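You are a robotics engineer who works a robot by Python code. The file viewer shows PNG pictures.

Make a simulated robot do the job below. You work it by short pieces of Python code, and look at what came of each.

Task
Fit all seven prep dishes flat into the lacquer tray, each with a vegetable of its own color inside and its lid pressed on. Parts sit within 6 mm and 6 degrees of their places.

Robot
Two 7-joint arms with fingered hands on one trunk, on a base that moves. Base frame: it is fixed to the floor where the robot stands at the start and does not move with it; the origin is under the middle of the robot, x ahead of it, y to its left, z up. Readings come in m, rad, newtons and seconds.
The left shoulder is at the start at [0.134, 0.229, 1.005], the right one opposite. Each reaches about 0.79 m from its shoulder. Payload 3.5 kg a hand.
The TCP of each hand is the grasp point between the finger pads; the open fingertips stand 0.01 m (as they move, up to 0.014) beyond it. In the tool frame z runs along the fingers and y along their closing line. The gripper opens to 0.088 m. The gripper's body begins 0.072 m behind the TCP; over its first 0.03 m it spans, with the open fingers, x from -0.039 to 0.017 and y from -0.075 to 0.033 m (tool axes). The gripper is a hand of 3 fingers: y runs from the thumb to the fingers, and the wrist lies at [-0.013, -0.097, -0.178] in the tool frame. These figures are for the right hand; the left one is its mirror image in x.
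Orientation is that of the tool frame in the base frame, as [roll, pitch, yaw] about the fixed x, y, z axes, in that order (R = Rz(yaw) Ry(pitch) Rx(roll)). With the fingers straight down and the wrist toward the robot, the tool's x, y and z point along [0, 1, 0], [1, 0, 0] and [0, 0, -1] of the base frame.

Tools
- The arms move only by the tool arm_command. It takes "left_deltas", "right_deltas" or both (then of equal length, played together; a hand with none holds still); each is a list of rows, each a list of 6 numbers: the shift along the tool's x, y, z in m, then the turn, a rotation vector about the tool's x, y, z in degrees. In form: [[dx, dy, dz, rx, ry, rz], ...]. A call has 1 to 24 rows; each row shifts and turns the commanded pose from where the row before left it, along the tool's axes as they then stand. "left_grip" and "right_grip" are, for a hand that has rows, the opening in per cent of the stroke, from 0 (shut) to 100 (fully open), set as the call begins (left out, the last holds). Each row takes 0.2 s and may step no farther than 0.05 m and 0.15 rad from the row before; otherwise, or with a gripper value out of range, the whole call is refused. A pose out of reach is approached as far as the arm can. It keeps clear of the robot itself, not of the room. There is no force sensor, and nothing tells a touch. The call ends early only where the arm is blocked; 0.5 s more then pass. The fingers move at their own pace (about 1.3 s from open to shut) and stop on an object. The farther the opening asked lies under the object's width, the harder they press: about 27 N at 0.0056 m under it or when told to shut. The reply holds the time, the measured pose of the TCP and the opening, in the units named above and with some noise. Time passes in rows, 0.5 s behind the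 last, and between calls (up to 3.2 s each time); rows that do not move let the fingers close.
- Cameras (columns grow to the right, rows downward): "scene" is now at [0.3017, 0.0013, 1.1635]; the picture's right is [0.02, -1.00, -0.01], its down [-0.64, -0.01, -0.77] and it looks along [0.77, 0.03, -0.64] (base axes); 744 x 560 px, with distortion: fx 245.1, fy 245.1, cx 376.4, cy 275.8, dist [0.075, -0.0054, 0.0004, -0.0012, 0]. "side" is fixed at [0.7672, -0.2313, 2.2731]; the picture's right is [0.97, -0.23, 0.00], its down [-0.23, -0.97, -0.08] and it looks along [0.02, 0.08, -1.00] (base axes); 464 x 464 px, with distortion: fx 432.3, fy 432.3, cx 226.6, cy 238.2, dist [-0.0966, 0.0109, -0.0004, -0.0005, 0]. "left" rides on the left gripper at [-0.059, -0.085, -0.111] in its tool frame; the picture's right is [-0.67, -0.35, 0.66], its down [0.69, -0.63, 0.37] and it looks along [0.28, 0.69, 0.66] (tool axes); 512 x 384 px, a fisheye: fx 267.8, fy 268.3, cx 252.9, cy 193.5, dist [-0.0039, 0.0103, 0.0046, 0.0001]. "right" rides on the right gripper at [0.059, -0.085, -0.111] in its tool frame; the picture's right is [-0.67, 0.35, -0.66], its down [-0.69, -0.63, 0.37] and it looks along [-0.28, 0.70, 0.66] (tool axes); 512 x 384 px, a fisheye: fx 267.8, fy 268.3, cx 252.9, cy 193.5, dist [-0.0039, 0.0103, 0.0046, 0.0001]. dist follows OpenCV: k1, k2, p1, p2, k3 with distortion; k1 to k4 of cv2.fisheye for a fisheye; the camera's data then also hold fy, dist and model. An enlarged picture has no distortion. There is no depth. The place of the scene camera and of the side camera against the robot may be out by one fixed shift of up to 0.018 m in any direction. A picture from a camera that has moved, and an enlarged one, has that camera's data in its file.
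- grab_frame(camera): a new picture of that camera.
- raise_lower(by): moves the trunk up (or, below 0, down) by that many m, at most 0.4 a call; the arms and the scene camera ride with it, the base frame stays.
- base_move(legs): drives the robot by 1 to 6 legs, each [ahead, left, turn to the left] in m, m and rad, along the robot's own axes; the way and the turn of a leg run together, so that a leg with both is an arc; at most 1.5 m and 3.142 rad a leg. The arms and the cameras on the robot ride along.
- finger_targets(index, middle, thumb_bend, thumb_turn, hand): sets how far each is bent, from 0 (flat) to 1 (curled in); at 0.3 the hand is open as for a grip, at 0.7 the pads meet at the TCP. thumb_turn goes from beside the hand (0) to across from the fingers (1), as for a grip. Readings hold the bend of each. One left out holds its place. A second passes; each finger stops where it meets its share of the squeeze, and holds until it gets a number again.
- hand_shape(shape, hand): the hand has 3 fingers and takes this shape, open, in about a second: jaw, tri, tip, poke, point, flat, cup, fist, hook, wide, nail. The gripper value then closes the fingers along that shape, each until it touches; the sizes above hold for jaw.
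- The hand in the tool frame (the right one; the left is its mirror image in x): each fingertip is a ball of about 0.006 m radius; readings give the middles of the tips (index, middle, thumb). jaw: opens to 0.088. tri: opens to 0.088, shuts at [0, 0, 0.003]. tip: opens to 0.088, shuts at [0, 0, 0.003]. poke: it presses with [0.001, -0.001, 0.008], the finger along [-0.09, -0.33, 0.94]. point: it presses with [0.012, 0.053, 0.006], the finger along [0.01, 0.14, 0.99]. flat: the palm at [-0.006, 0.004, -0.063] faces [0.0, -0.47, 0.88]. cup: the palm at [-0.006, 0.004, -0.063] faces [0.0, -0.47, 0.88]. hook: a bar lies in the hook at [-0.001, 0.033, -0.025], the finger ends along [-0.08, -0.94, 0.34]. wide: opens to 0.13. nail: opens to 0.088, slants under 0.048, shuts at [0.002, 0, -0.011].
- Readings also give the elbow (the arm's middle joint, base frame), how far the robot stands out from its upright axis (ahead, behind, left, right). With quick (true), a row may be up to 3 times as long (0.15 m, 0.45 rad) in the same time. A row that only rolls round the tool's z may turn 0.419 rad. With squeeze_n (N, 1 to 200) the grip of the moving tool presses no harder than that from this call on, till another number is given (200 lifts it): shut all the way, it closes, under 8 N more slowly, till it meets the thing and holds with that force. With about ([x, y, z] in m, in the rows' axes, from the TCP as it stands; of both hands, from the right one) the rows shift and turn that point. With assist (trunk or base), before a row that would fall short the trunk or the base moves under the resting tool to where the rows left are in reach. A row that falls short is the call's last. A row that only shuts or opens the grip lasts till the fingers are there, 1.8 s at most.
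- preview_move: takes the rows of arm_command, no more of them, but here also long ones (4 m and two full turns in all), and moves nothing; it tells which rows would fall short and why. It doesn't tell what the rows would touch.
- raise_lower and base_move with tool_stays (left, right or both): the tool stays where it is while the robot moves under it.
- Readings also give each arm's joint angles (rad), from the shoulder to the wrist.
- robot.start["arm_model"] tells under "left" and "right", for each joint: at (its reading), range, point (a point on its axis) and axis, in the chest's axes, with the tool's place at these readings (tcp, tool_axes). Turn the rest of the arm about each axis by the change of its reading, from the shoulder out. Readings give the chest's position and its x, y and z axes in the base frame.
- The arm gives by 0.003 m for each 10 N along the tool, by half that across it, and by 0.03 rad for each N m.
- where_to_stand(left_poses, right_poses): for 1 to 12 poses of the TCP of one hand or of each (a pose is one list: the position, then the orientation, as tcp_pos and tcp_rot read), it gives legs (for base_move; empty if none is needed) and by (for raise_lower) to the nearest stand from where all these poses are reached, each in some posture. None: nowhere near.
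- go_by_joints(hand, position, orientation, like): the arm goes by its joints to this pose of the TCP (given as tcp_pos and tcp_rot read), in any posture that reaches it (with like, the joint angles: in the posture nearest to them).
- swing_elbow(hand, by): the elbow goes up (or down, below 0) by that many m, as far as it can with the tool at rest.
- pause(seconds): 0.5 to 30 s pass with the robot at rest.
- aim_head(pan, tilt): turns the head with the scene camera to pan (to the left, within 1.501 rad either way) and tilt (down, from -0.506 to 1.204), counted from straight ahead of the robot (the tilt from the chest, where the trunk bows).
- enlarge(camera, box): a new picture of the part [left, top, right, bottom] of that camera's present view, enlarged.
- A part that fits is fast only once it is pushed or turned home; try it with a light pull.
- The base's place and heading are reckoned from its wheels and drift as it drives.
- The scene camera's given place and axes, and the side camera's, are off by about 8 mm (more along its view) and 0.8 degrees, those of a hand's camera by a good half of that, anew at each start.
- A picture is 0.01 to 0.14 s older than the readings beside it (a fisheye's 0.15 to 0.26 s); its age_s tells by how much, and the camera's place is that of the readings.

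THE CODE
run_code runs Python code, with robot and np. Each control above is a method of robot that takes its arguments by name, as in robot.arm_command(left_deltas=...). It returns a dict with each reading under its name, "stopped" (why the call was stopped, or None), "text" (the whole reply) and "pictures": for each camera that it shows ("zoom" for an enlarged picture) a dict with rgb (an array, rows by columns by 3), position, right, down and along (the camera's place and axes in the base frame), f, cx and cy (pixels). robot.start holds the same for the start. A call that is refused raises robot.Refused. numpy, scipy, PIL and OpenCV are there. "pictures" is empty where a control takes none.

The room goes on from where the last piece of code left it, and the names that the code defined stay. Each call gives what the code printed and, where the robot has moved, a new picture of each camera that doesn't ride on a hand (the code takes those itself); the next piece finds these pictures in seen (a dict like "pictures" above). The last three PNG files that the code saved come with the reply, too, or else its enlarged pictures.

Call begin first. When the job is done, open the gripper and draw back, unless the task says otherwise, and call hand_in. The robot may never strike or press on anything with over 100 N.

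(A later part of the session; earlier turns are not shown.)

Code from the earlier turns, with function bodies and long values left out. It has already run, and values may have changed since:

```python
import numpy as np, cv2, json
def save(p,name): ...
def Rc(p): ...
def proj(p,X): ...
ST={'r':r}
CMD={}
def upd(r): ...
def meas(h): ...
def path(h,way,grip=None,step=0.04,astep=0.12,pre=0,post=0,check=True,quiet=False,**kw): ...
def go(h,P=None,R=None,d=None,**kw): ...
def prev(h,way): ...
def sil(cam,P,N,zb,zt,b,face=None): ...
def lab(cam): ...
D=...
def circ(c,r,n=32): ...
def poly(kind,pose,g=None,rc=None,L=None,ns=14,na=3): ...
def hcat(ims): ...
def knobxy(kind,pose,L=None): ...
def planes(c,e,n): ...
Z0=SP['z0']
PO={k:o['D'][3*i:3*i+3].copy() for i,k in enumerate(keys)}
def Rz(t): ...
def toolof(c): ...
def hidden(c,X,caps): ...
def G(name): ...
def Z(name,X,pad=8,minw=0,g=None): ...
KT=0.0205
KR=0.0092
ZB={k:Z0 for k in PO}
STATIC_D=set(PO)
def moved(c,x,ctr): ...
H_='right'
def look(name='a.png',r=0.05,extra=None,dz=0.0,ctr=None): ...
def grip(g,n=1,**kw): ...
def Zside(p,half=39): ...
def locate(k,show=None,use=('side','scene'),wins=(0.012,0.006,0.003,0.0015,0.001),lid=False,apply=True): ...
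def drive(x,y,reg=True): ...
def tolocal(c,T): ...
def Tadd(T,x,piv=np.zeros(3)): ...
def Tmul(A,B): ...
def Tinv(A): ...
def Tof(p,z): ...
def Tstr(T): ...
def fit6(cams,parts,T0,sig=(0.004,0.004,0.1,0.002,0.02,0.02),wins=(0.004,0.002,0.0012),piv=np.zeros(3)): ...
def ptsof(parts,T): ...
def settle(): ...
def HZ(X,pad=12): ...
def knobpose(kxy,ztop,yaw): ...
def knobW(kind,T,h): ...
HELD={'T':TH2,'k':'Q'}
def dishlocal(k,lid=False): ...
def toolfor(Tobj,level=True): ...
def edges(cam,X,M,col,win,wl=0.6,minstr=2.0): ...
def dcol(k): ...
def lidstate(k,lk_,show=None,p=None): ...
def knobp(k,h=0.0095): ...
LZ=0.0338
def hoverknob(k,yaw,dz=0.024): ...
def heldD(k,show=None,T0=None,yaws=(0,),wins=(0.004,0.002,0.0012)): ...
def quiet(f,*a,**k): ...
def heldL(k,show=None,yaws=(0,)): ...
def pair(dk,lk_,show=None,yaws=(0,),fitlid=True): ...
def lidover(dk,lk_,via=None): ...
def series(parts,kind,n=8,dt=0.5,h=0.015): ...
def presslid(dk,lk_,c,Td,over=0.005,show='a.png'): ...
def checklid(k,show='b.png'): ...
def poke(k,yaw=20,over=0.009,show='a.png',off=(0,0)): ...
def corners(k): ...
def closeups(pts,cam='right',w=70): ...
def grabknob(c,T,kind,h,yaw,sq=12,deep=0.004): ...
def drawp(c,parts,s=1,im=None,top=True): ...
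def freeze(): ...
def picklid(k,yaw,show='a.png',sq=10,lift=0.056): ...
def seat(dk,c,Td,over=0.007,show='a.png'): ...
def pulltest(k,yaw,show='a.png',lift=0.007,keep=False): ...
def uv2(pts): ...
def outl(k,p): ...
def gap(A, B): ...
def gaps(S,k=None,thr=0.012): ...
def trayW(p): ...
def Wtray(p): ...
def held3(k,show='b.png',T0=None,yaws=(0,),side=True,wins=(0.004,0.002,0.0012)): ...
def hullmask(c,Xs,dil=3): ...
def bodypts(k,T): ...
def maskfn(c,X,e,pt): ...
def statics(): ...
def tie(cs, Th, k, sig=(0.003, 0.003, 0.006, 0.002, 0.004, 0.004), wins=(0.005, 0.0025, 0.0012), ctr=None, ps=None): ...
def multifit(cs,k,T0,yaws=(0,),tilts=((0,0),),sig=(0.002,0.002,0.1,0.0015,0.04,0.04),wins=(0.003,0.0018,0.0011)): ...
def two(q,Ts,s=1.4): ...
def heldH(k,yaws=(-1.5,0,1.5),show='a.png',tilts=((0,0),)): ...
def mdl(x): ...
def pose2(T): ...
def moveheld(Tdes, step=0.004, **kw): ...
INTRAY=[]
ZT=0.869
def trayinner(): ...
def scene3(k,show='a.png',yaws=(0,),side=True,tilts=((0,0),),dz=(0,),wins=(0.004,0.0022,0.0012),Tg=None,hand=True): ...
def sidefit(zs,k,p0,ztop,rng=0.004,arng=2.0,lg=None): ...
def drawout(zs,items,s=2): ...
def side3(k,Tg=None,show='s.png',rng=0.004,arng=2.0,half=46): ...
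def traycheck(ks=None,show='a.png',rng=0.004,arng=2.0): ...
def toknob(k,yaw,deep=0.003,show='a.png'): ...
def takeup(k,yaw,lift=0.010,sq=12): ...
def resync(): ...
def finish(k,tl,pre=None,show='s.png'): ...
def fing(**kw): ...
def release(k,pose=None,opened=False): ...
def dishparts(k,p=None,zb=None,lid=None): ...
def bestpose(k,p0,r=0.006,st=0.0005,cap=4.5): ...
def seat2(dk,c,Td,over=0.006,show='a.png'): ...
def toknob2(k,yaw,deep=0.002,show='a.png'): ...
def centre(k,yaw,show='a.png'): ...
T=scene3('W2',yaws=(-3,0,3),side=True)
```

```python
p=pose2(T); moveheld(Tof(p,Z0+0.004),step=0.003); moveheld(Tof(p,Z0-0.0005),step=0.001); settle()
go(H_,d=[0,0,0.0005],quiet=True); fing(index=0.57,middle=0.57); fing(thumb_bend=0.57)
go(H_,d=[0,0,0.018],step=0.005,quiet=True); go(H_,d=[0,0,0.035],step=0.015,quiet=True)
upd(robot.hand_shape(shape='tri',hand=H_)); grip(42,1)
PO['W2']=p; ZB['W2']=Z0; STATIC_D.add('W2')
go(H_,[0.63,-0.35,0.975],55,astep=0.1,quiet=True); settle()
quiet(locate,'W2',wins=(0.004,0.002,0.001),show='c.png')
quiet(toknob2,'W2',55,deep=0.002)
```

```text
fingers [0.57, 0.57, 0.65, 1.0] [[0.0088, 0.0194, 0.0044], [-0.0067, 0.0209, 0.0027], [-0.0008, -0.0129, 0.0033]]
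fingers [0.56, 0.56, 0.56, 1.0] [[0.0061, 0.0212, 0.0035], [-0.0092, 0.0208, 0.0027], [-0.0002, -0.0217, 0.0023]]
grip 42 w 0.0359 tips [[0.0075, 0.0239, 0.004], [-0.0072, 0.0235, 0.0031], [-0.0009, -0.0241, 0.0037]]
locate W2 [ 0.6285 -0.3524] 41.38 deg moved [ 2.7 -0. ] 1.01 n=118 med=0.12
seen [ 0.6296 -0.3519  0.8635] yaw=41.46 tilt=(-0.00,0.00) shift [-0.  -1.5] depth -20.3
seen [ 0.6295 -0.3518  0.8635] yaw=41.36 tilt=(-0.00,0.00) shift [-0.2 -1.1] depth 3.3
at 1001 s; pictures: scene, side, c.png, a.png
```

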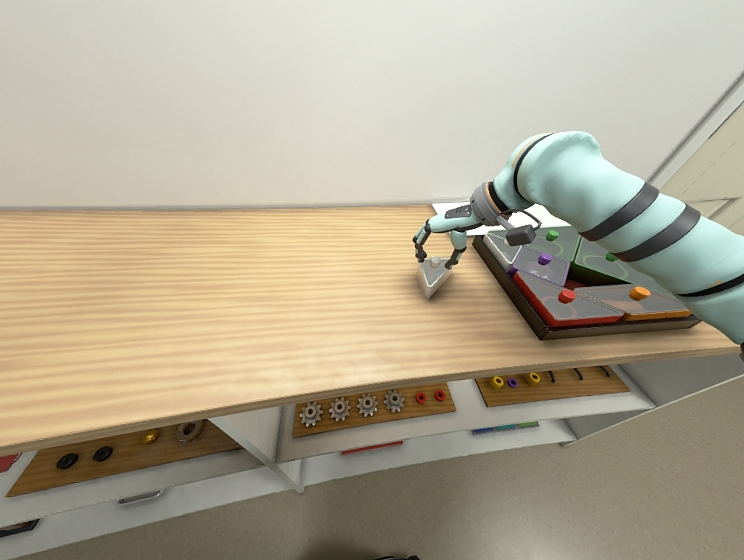

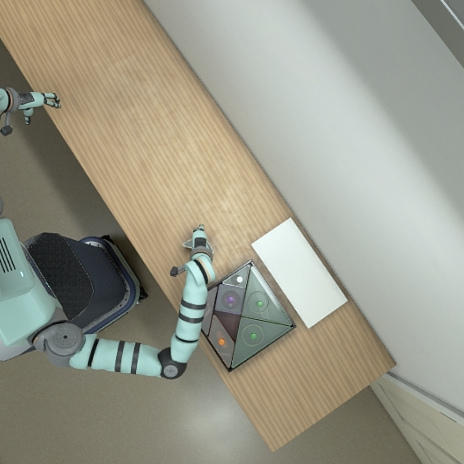

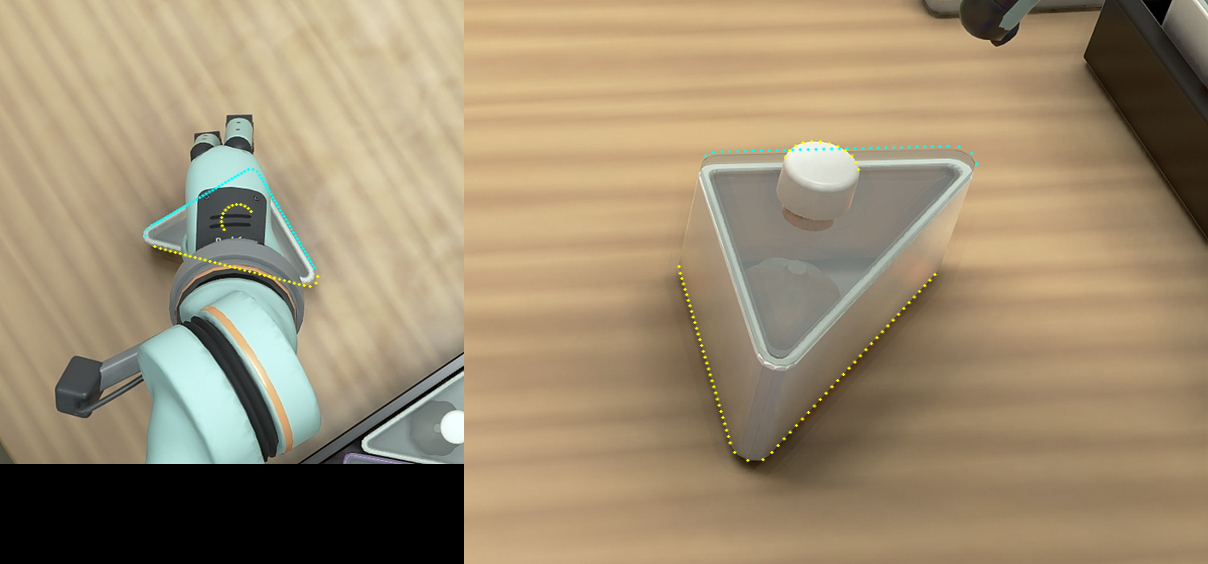

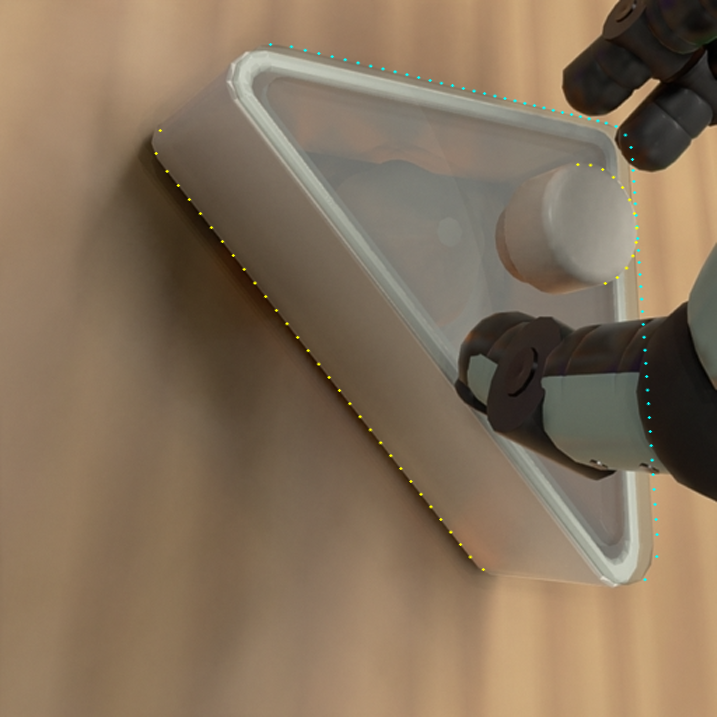

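```python
takeup('W2',55,lift=0.012,sq=11)
T=scene3('W2',yaws=(-4,0,4),side=True)
```

```text
grip 0 w 0.0095 tips [[0.008, 0.0092, 0.0037], [-0.0064, 0.0097, 0.0039], [0.0001, -0.0137, 0.0034]]
freeze fingers [0.65, 0.66, 0.63, 1.0] [[0.008, 0.0092, 0.0037], [-0.0064, 0.0097, 0.0039], [0.0001, -0.0137, 0.0034]]
 tie scene [ 0.2 -0.7  2.8 -1.2  4.2 -4.8] sd [0.5 0.5 1.8 0.7 2.2 2. ] n=418 med=0.37
pred [ 0.6285 -0.3536  0.8761] yaw=41.57 tilt=(0.14,-0.07) 
fit  [ 0.6289 -0.355   0.8752] yaw=44.56 tilt=(-2.83,-1.11) 70/84
in tray [ 20.8 255.8] 44.86 above floor 6.2 {'W2|left': -162.4} knob in tool [ 0.0006 -0.0005  0.0014]
at 1006 s; pictures: scene, side, a.png, s_a.png
```

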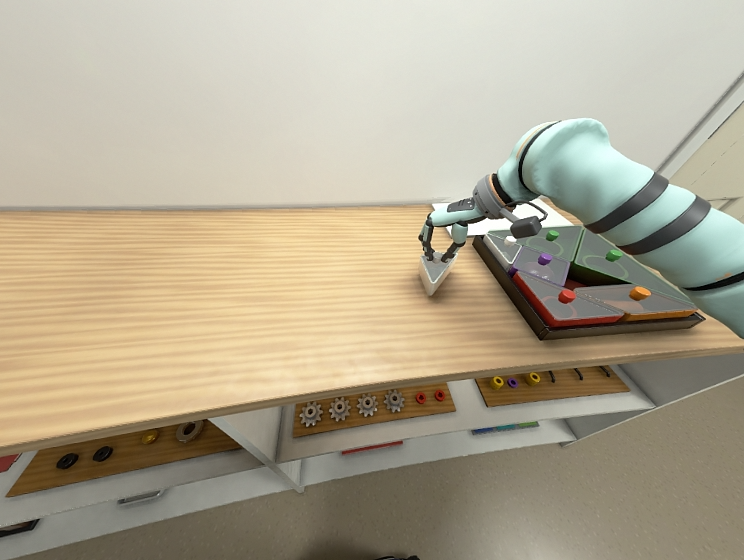

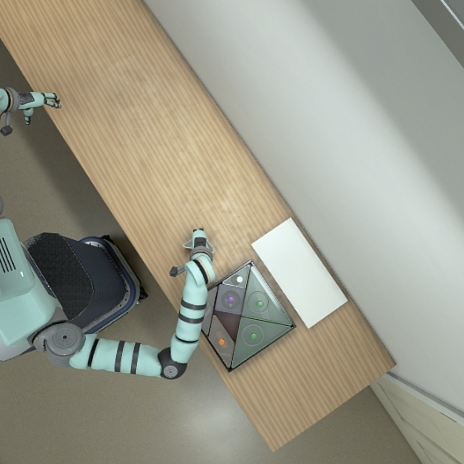

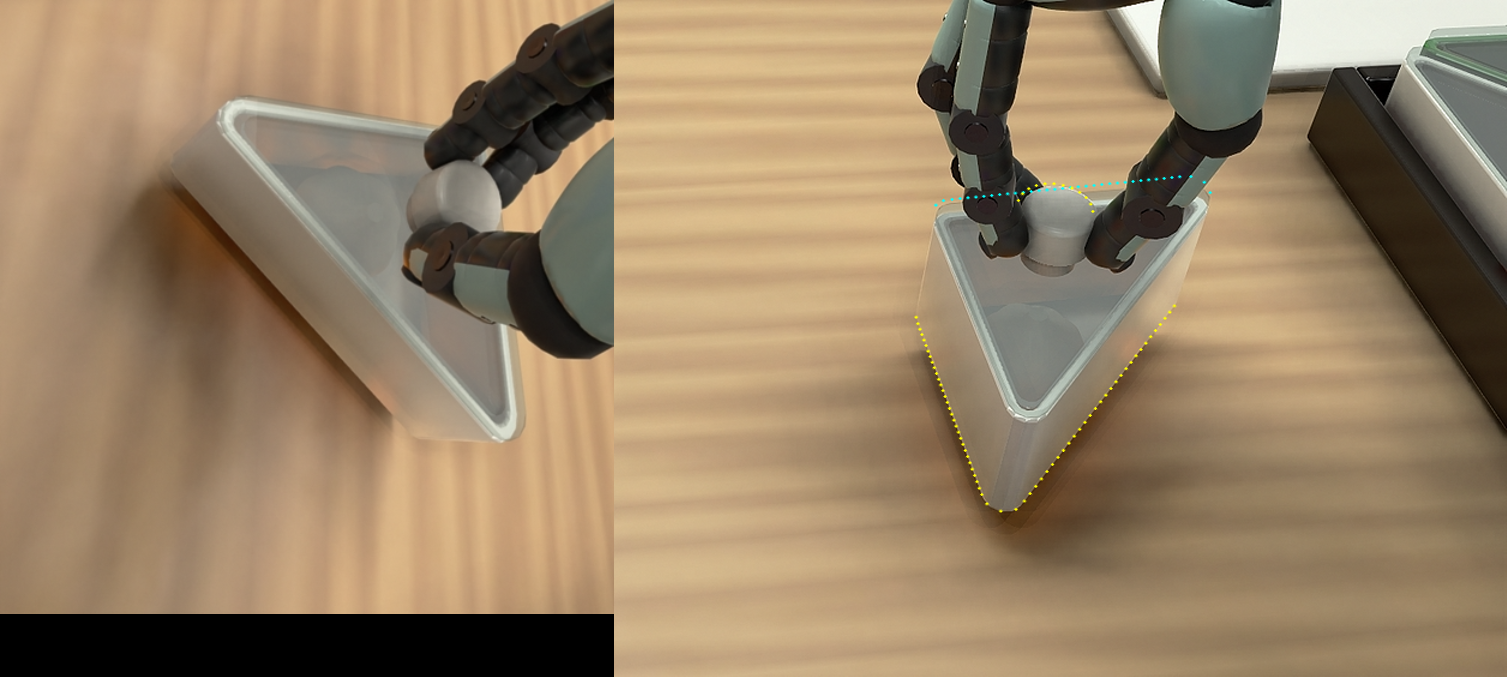

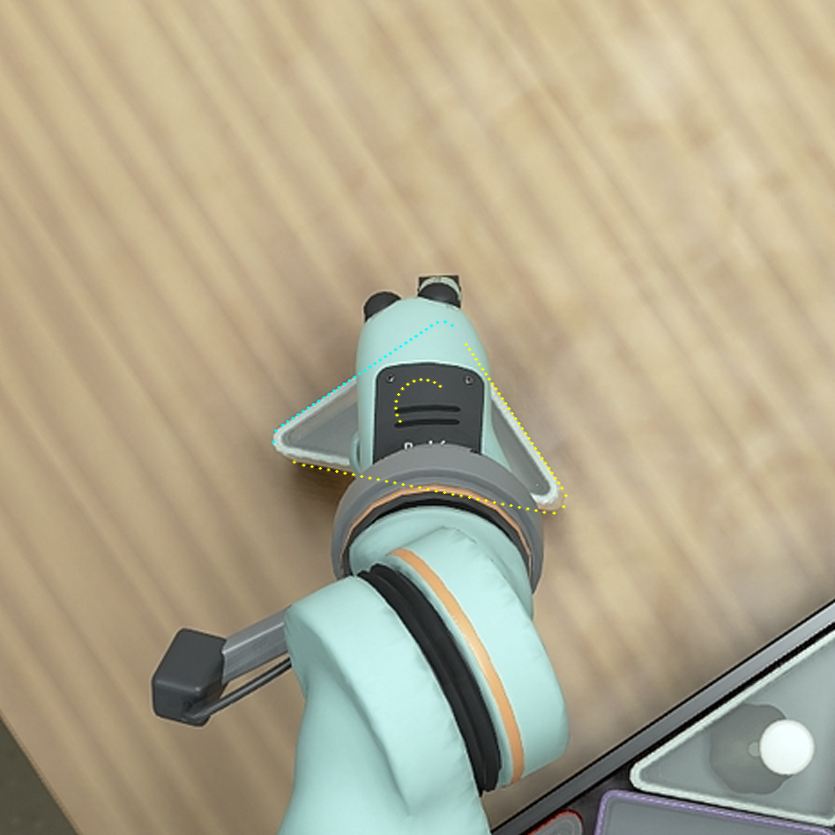

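```python
dishparts_4=dishparts
def dishparts(k,p=None,zb=None,lid=None):
    ps=dishparts_4(k,p,zb,lid)
    if D[k][1]=='white' and len(ps)>1:
        z=ZB[k] if zb is None else zb
        ps=[ps[0],dict(P=ps[0]['P'],N=ps[0]['N'],zb=z,zt=z+0.0357,col='bright',only='top',wl=1.0,minstr=5),dict(ps[2],col=None,minstr=3,wl=0.6)]
    return ps
HELD['T']=Tmul(Tinv(ST['tool']),Tof(np.array([0.6292,-0.3535,np.radians(44.5)]),0.8755))
go(H_,d=[0,0,0.07],step=0.008,quiet=True)
go(H_,[0.59,-0.42,0.997],12,step=0.012,astep=0.06,quiet=True)
drive(0.01,-0.37); resync()
pe=bestpose('W2',[-0.04,0,0],r=0.003,st=0.0005,cap=5); pw=trayW(pe)
Tt=toolfor(Tof(pw,ZT+0.064)); print(prev(H_,[(np.r_[Tt[0][:2],0.997],Tt[1]),Tt,(Tt[0]-[0,0,0.067],Tt[1])])[:50])
path(H_,[(np.r_[Tt[0][:2],0.997],Tt[1])],step=0.01,astep=0.06); go(H_,Tt[0],step=0.008); settle()
T=scene3('W2',yaws=(-2,0,2),tilts=((0,0),(1.5,-1.5),(-1.5,-1.5)))
```

```text
register scene d(mm,mrad)= [-1.5 -4.5 -3.4 -1.  -2.1  0.6] n=1427 med=0.36
base [ 0.0105 -0.3735 -0.0054]
best [-39.5   0.5] {'W2|G2': 8.0, 'W2|G1': 3.4, 'W2|R': 12.0, 'W2|O': 3.6, 'W2|Q': 3.2}
every row is in reach
right fingertips at the last
right t=1015.4 P=[ 0.5709 -0.6082  0.9969] yaw=10.5 tilt=0.0 err=[-1.6  0.8 -0.1] w=0.0101 q=[ 1.49  1.35 -0.76  1.95  1.84 -1.68  1.27] elb=[ 0.3  -0.85  1.09]
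right t=1016.3 P=[ 0.5713 -0.6124  0.9826] yaw=10.5 tilt=0.1 err=[-1.2 -3.4 -0.3] w=0.0101 q=[ 1.45  1.36 -0.76  1.96  1.8  -1.64  1.26] elb=[ 0.3  -0.85  1.08]
 tie scene [ 0.7 -0.4 -1.5 -1.5 -6.5  1. ] sd [0.3 0.2 1.4 0.3 1.4 1.4] n=729 med=0.43
pred [ 0.5666 -0.6087  0.9338] yaw=-0.18 tilt=(0.10,-0.07) 
fit  [ 0.5654 -0.6115  0.9297] yaw=0.92 tilt=(-2.60,-0.08) 93/118
in tray [-41.3  -1. ] 1.22 above floor 60.7 {'W2|G2': 9.7, 'W2|G1': 2.7, 'W2|R': 11.3, 'W2|O': 0.9, 'W2|Q': 5.8} knob in tool [-0.0012 -0.0018  0.005 ]
at 1017 s; pictures: scene, side, a.png, s_a.png
```

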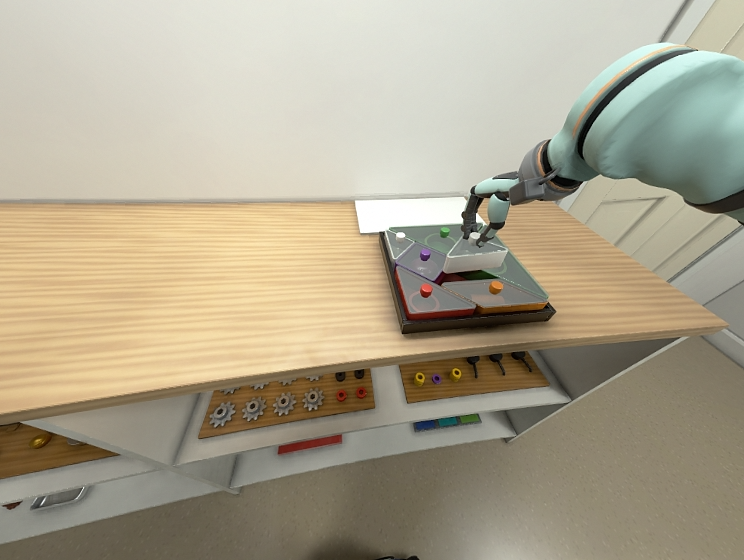

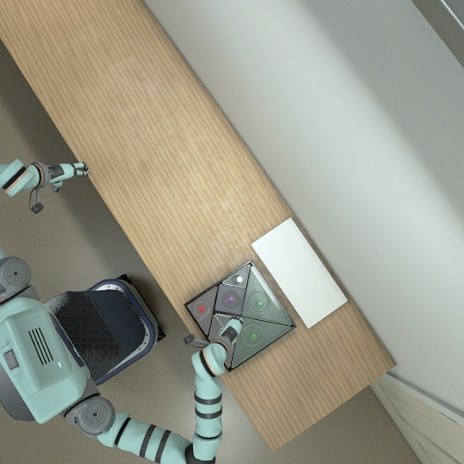

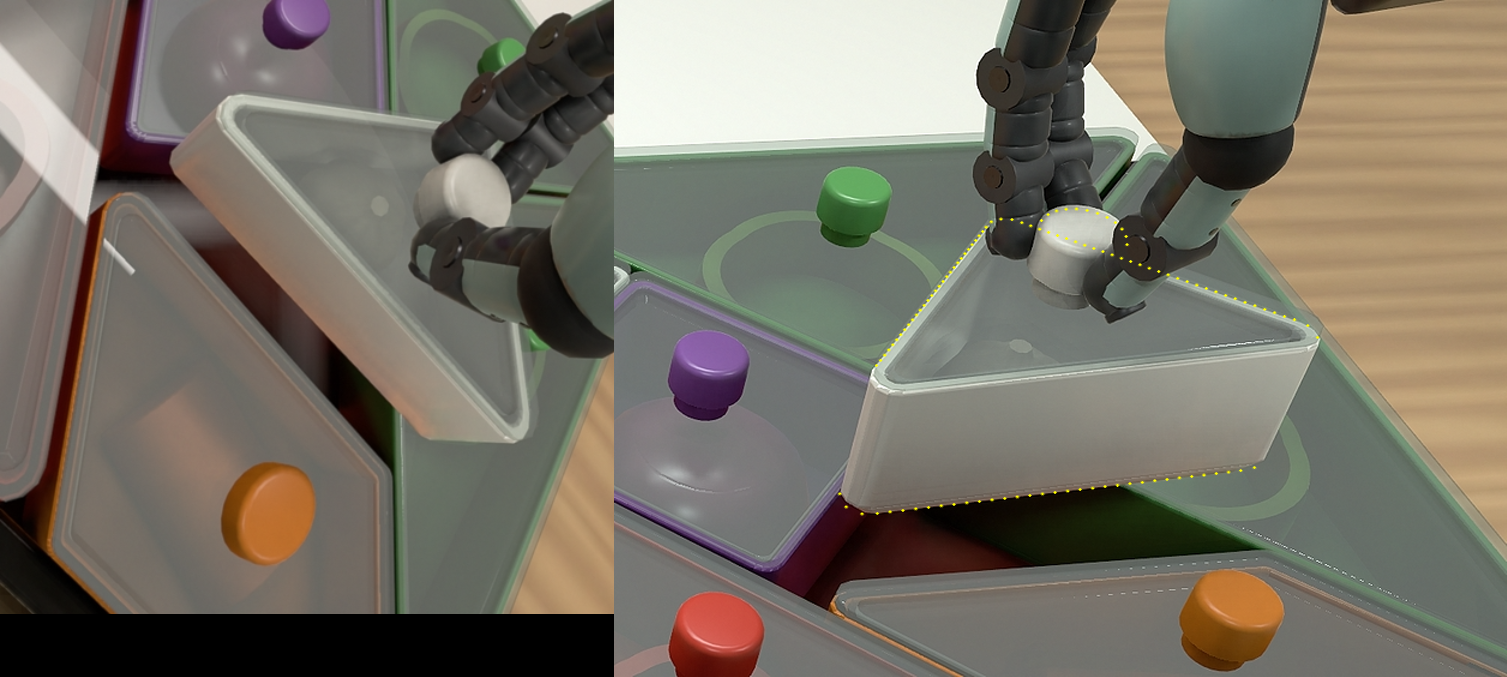

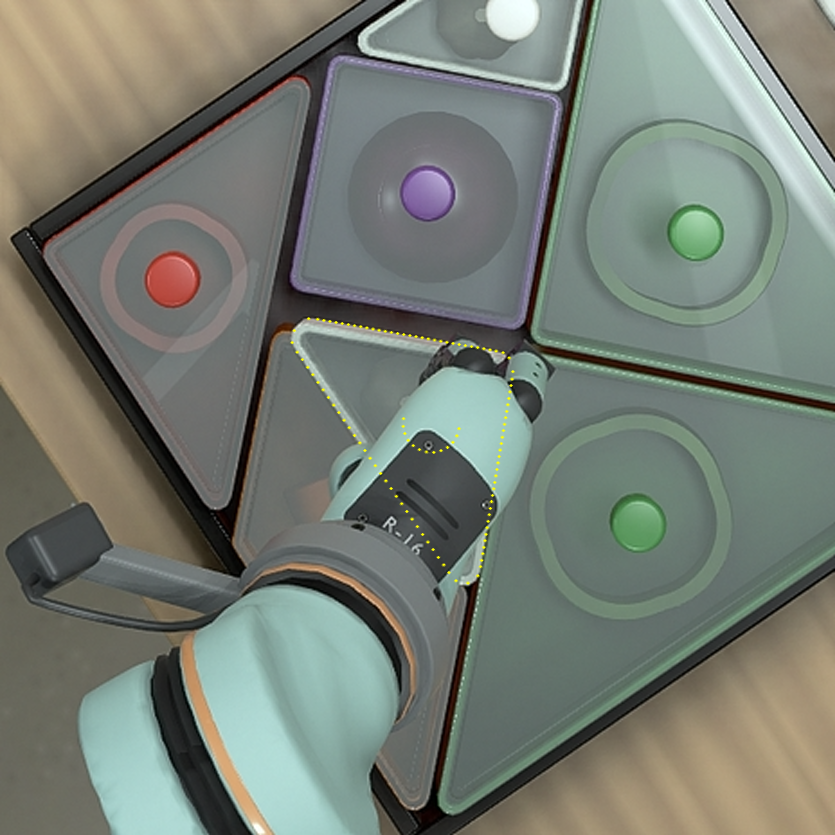

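```python
from scipy.optimize import least_squares
def silfull(cl,k):
    out=[]
    for pt in dishlocal(k,True):
        X,M,f=sil(cl,pt['P'],pt['N'],pt['zb'],pt['zt'],pt.get('b',0.0008)); m=~f if pt['only']=='top' else f
        out.append((X[m],M[m],pt['col'],pt.get('wl',0.6),pt.get('minstr',2),1.0))
    P,N=poly(D[k][0],np.zeros(3),ns=2,na=60); dn=((cl['position'][:2]-P)*N).sum(1); idx=np.where(np.sign(dn)!=np.sign(np.roll(dn,-1)))[0]
    for i in idx:
        j=i if abs(dn[i])<abs(dn[(i+1)%len(P)]) else (i+1)%len(P); z=np.linspace(0.003,0.031,22)
        if np.hypot(*(cl['position'][:2]-P[j]))<0.15*abs(cl['position'][2]): continue
        out.append((np.c_[np.tile(P[j],(22,1)),z],np.tile(np.r_[N[j],0],(22,1)),None,1.0,3,1.0))
    return out
def fitfull(cs,k,T0,free,wins=(0.003,0.002,0.0012,0.0008),sig=(0.003,0.003,0.05,0.003,0.05,0.05)):
    piv=np.array([0,0,0.03]); n=6+6*len(free); x=np.zeros(n)
    def cams(x):
        o=[]
        for i,c in enumerate(cs):
            if i in free: j=6+6*free.index(i); c=moved(c,x[j:j+6],T0[0])
            o.append(tolocal(c,Tadd(T0,x[:6],piv)))
        return o
    sg=np.r_[sig,np.tile([0.0015,0.0015,0.004,0.0015,0.004,0.004],len(free))]
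    for win in wins:
        obs=[]
        for i,cl in enumerate(cams(x)):
            for X,M,col,wl,ms,w in silfull(cl,k):
                if len(X)<2: continue
                e,nn,sc,ok=edges(cl,X,M,col,win,wl,ms); ok&=~hidden(cl,X,cl.get('caps',[]))
                if ok.sum()>2: obs.append((i,X[ok],planes(cl,e[ok],nn[ok]),w/np.hypot(0.25*win,0.35/sc[ok])))
        def res(x,raw=False):
            cl=cams(x); r=[((Pm@Rc(cl[i]).T)*(X-cl[i]['position'])).sum(1)*(1 if raw else w) for i,X,Pm,w in obs]
            if raw: return r
            r=np.concatenate(r); return np.r_[0.6*np.sign(r)*np.sqrt(np.log1p(r*r)),x/sg]
        x=least_squares(res,x,x_scale=sg,max_nfev=25).x
    r=res(x,True); rr=np.concatenate(r)
    return Tadd(T0,x[:6],piv),cams(x),float(np.exp(-(rr/0.0003)**2).sum()),len(rr),x
def drawfull(cl,k,s=1.3):
    im=cv2.resize(cl['rgb'],None,fx=s,fy=s,interpolation=cv2.INTER_CUBIC)
    for X,*_ in silfull(cl,k):
        if len(X):
            for u in (proj(cl,X)+0.5)*s-0.5:
                if np.abs(u).max()<5000: cv2.circle(im,tuple(np.round(u*16).astype(int)),14,(255,0,0),-1,cv2.LINE_AA,4)
    return im
cs=ST['cs']; [lab(c) for c in cs]
for Ts in (T,(T[0]+[0,0,0.002],Rz(0.01)),Tadd(T,[0,0,0,0,-0.04,0],np.array([0,0,0.04]))):
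    T2,cl,sc_,n,x=fitfull(cs,'W2',Ts,[0,1]); print(Tstr(T2),'%.0f/%d'%(sc_,n),(x[6:]*1000).round(1))
save(hcat([drawfull(q,'W2') for q in cl[:2]]),'a.png'); save(drawfull(cl[2],'W2',2),'b.png')
```

```text
[ 0.5659 -0.612   0.9317] yaw=0.54 tilt=(-3.02,-1.20) 204/256 [ 0.7 -1.5  1.8 -1.7 -0.3  4.   1.  -0.6  0.6  1.2  0.2 -2.5]
[ 0.566  -0.6119  0.932 ] yaw=0.56 tilt=(-2.90,-1.18) 205/254 [ 0.8 -1.5  1.6 -1.5 -0.2  4.1  1.1 -0.7  0.6  1.4  0.4 -2.6]
[ 0.5659 -0.612   0.9317] yaw=0.53 tilt=(-3.09,-1.21) 204/257 [ 0.7 -1.5  1.9 -1.7 -0.5  3.9  0.9 -0.6  0.5  1.2  0.1 -2.4]
at 1017 s; pictures: a.png, b.png
```

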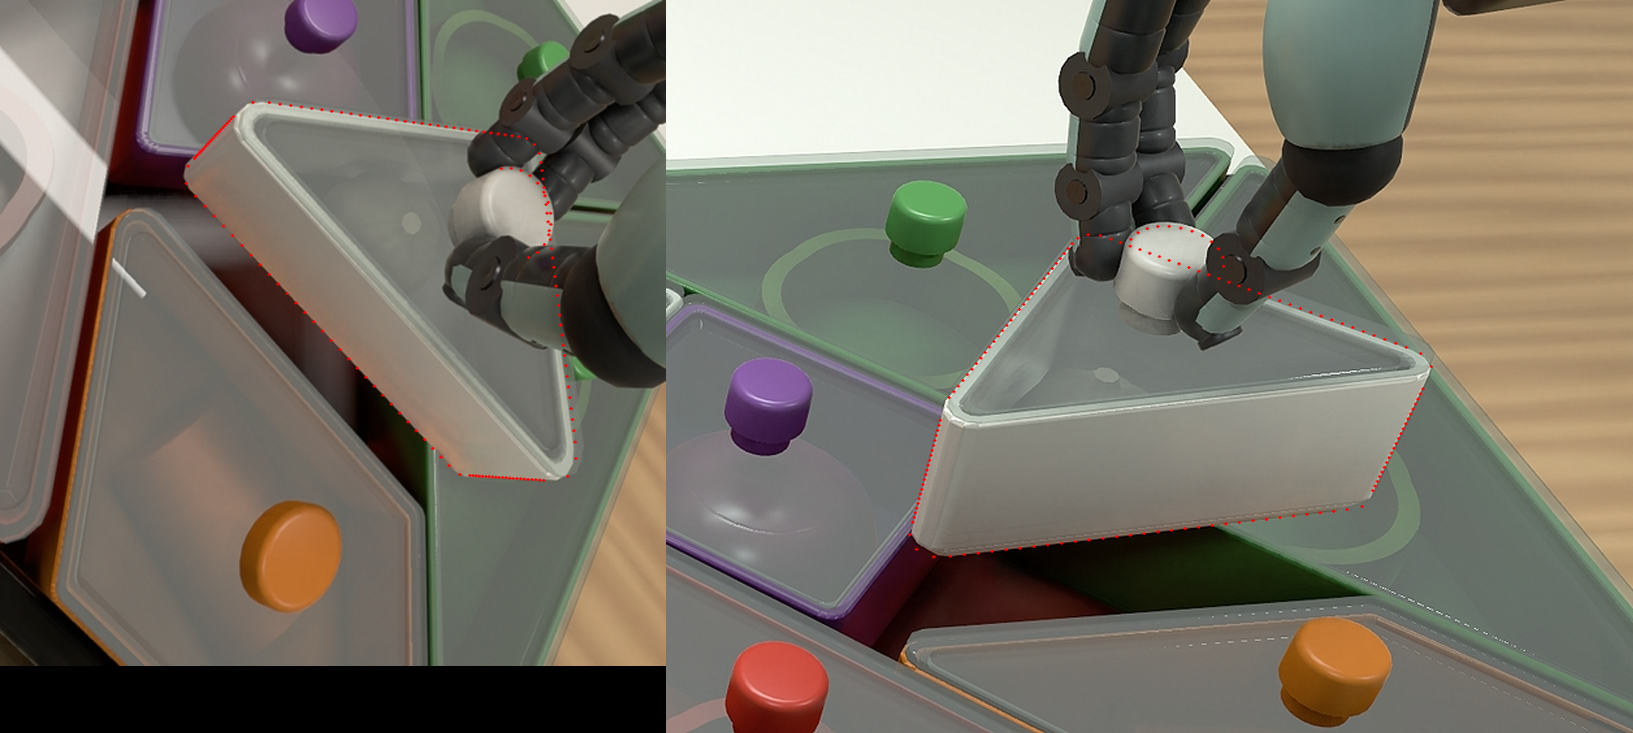

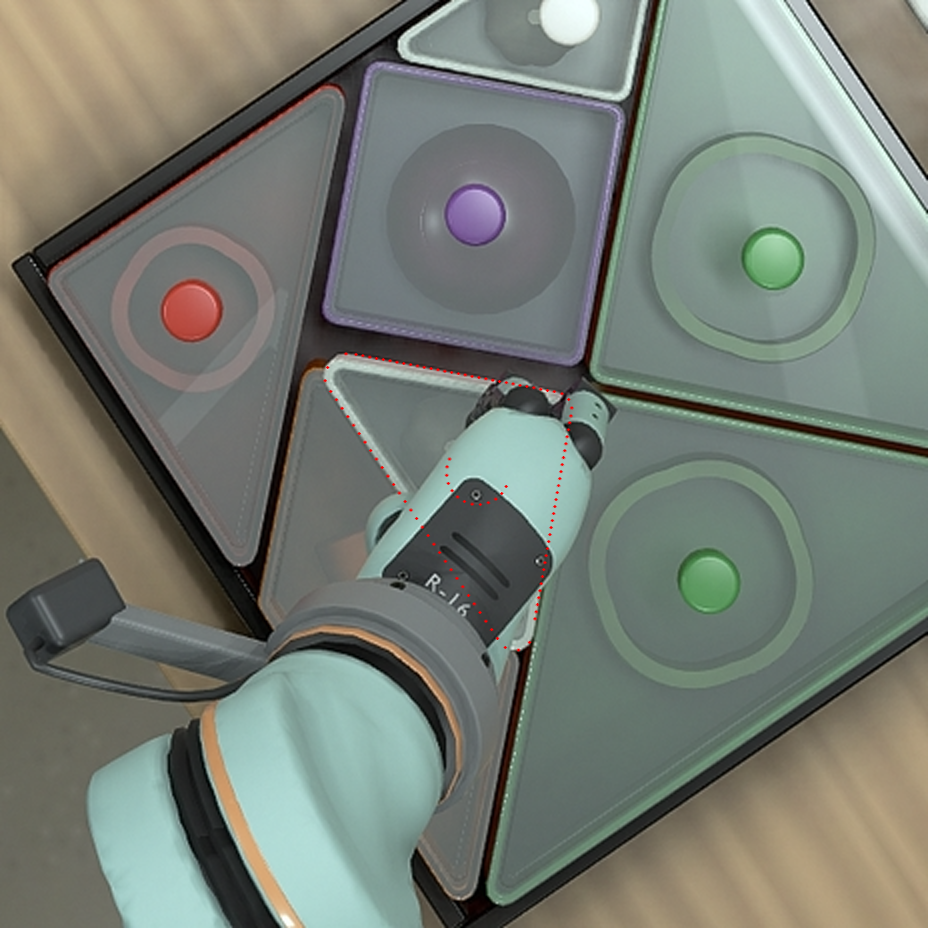

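```python
HELD['T']=Tmul(Tinv(ST['tool']),T2)
def full3(k,Tg=None,show='a.png'):
    g=G(H_); T0=Tmul(ST['tool'],HELD['T']) if Tg is None else Tg; X=ptsof(dishlocal(k,True),T0)
    c=HZ(X,30); s=G('scene'); c2=Z('scene',X,24,90); zs=Zside(T0[0]+[0,0,0.03],40); c2t,st=tie([c2,s],T0,k)
    cs=[c,c2t,zs]; [lab(q) for q in cs]; T,cl,sc_,n,x=fitfull(cs,k,T0,[0,1])
    ST['tool']=toolof(c); HELD['T']=Tmul(Tinv(ST['tool']),T); p=Wtray(pose2(T)); S={j:Wtray(PO[j]) for j in INTRAY}; S[k]=p
    print('pred',Tstr(T0),'\nfit ',Tstr(T),'%.0f/%d'%(sc_,n),'in tray',(p[:2]*1000).round(1),'%.2f'%np.degrees(p[2]),'above floor %.1f'%((T[0][2]-ZT)*1000),gaps(S,k,0.007))
    if show: save(hcat([drawfull(q,k,1.2) for q in cl[:2]]),show); save(drawfull(cl[2],k,1.8),'s_'+show)
    return T
moveheld(Tof(pw,ZT+0.058)); moveheld(Tof(pw,ZT+0.045)); settle()
T=full3('W2')
```

```text
tie scene [ 0.6 -0.5 -1.7 -1.5 -5.8  0.2] sd [0.3 0.2 1.4 0.3 1.4 1.4] n=712 med=0.43
pred [ 0.5673 -0.61    0.914 ] yaw=-0.30 tilt=(0.00,-0.00) 
fit  [ 0.5675 -0.6102  0.9142] yaw=-0.31 tilt=(-0.10,-0.14) 221/267 in tray [-39.3   0.3] -0.01 above floor 45.2 {'W2|G1': 3.0, 'W2|O': 3.8, 'W2|Q': 3.2}
at 1020 s; pictures: scene, side, a.png, s_a.png
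```

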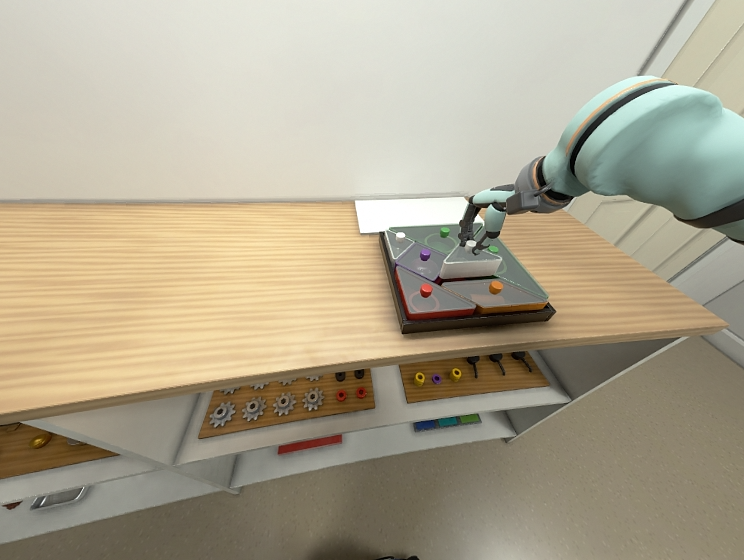

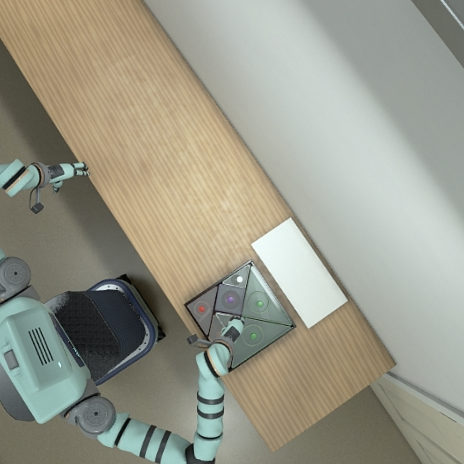

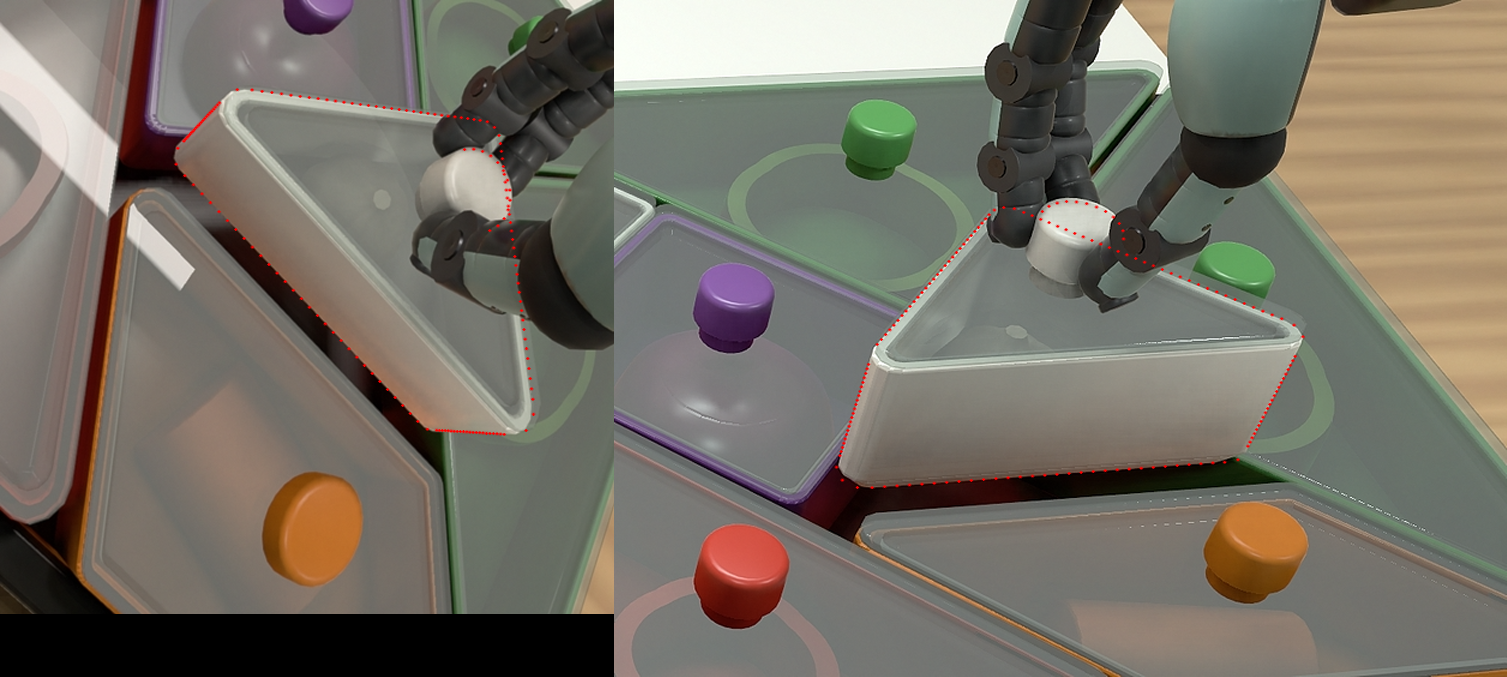

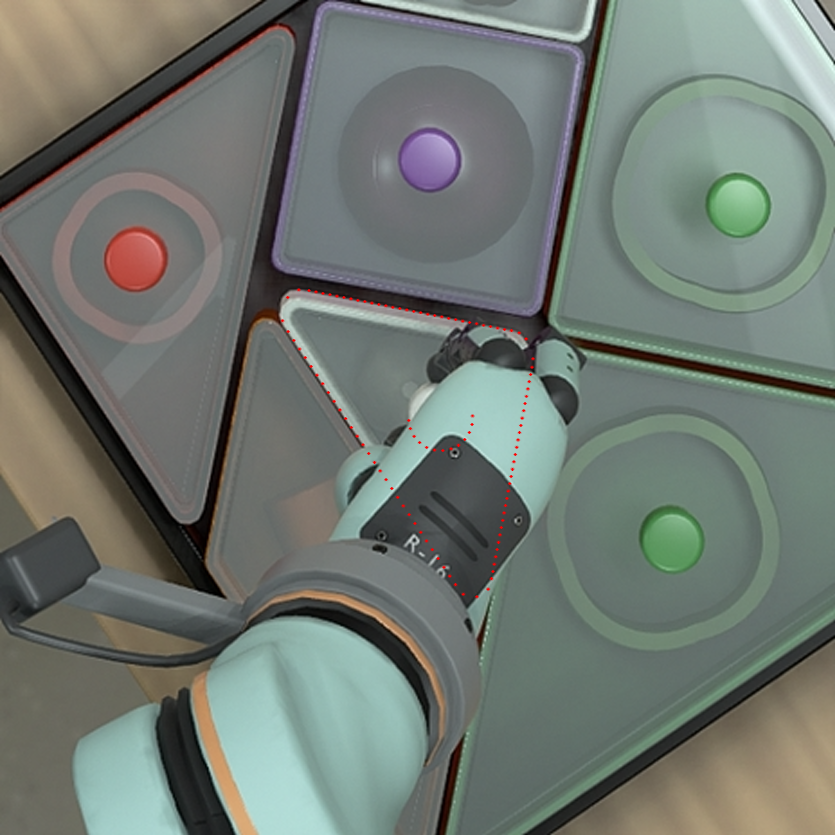

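```python
moveheld(Tof(pw,ZT+0.030),step=0.002); settle()
look('a.png',r=0.07,dz=-0.025); print(meas(H_)[0]-CMD[H_][0])
T=side3('W2',None,rng=0.002,arng=1.2)
```

```text
[-0.0014 -0.0009 -0.0003]
side [ 0.5678 -0.6085  0.899 ] yaw=1.30 tilt=(0.00,-0.00) score 19.1/56 in tray [-39.   2.] 1.60 {'W2|G2': 8.0, 'W2|G1': 2.9, 'W2|R': 10.7, 'W2|O': 3.0, 'W2|Q': 1.9}
at 1022 s; pictures: scene, side, a.png, s.png
```

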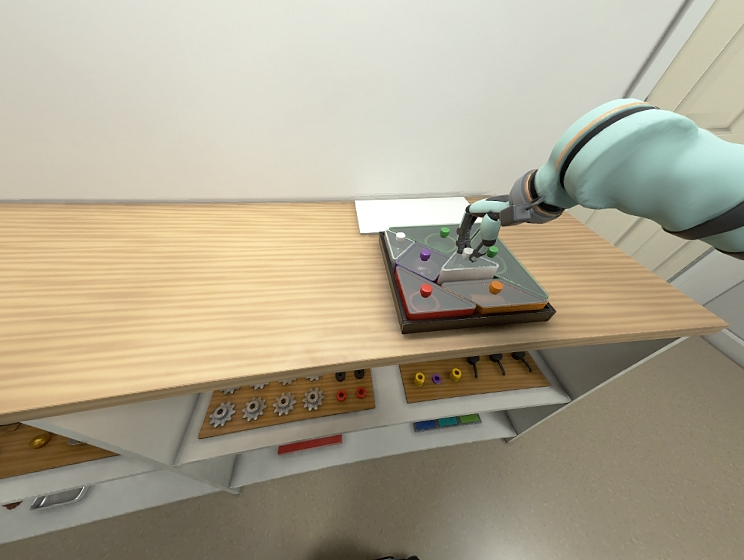

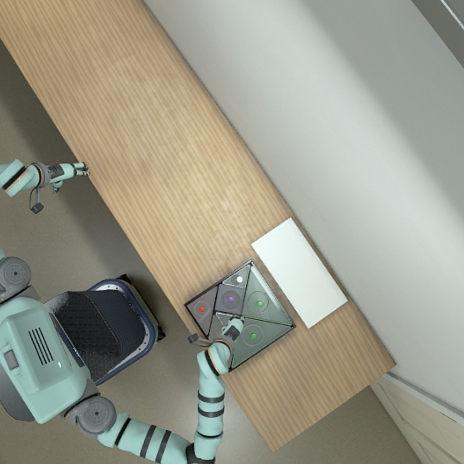

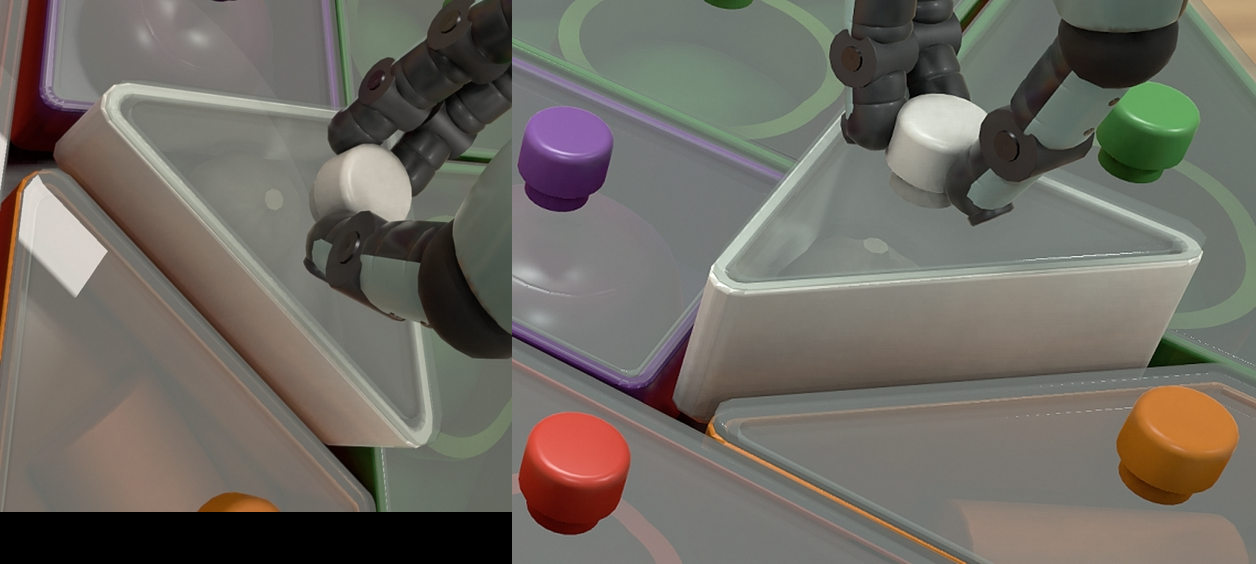

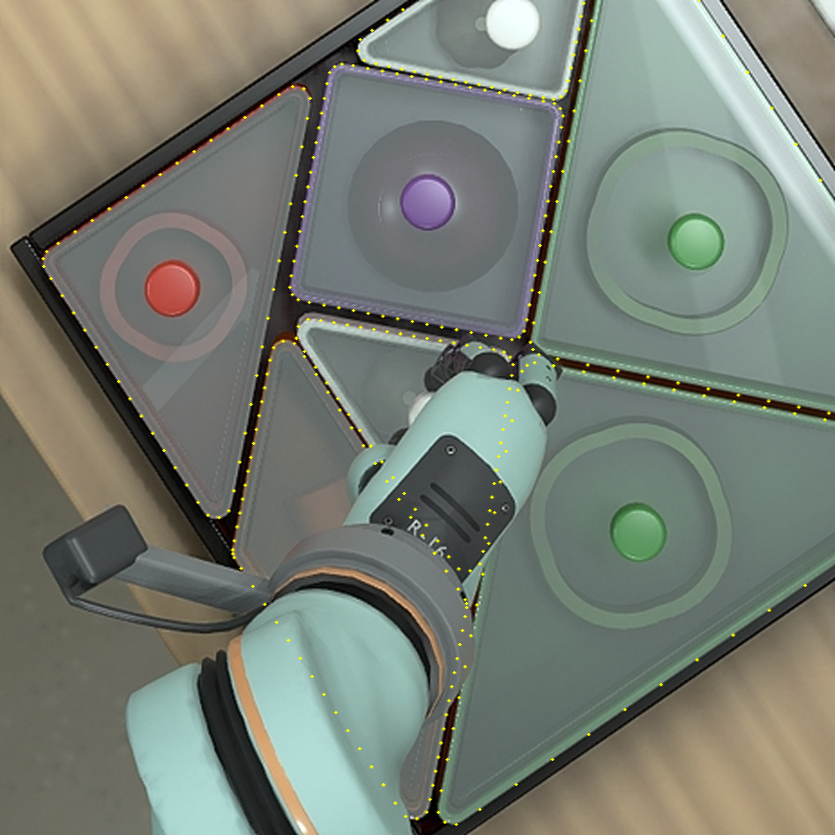

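```python
e0=meas(H_)[0][2]-CMD[H_][0][2]
go(H_,d=[0,0,-0.027],step=0.003,quiet=True); go(H_,d=[0,0,-0.004],step=0.001,quiet=True); settle()
print('give',meas(H_)[0][2]-CMD[H_][0][2]-e0, meas(H_)[0])
look('a.png',r=0.07,dz=-0.02);
```

```text
give 0.0024000000000000687 [ 0.5745 -0.6112  0.9212]
at 1026 s; pictures: scene, side, a.png
```

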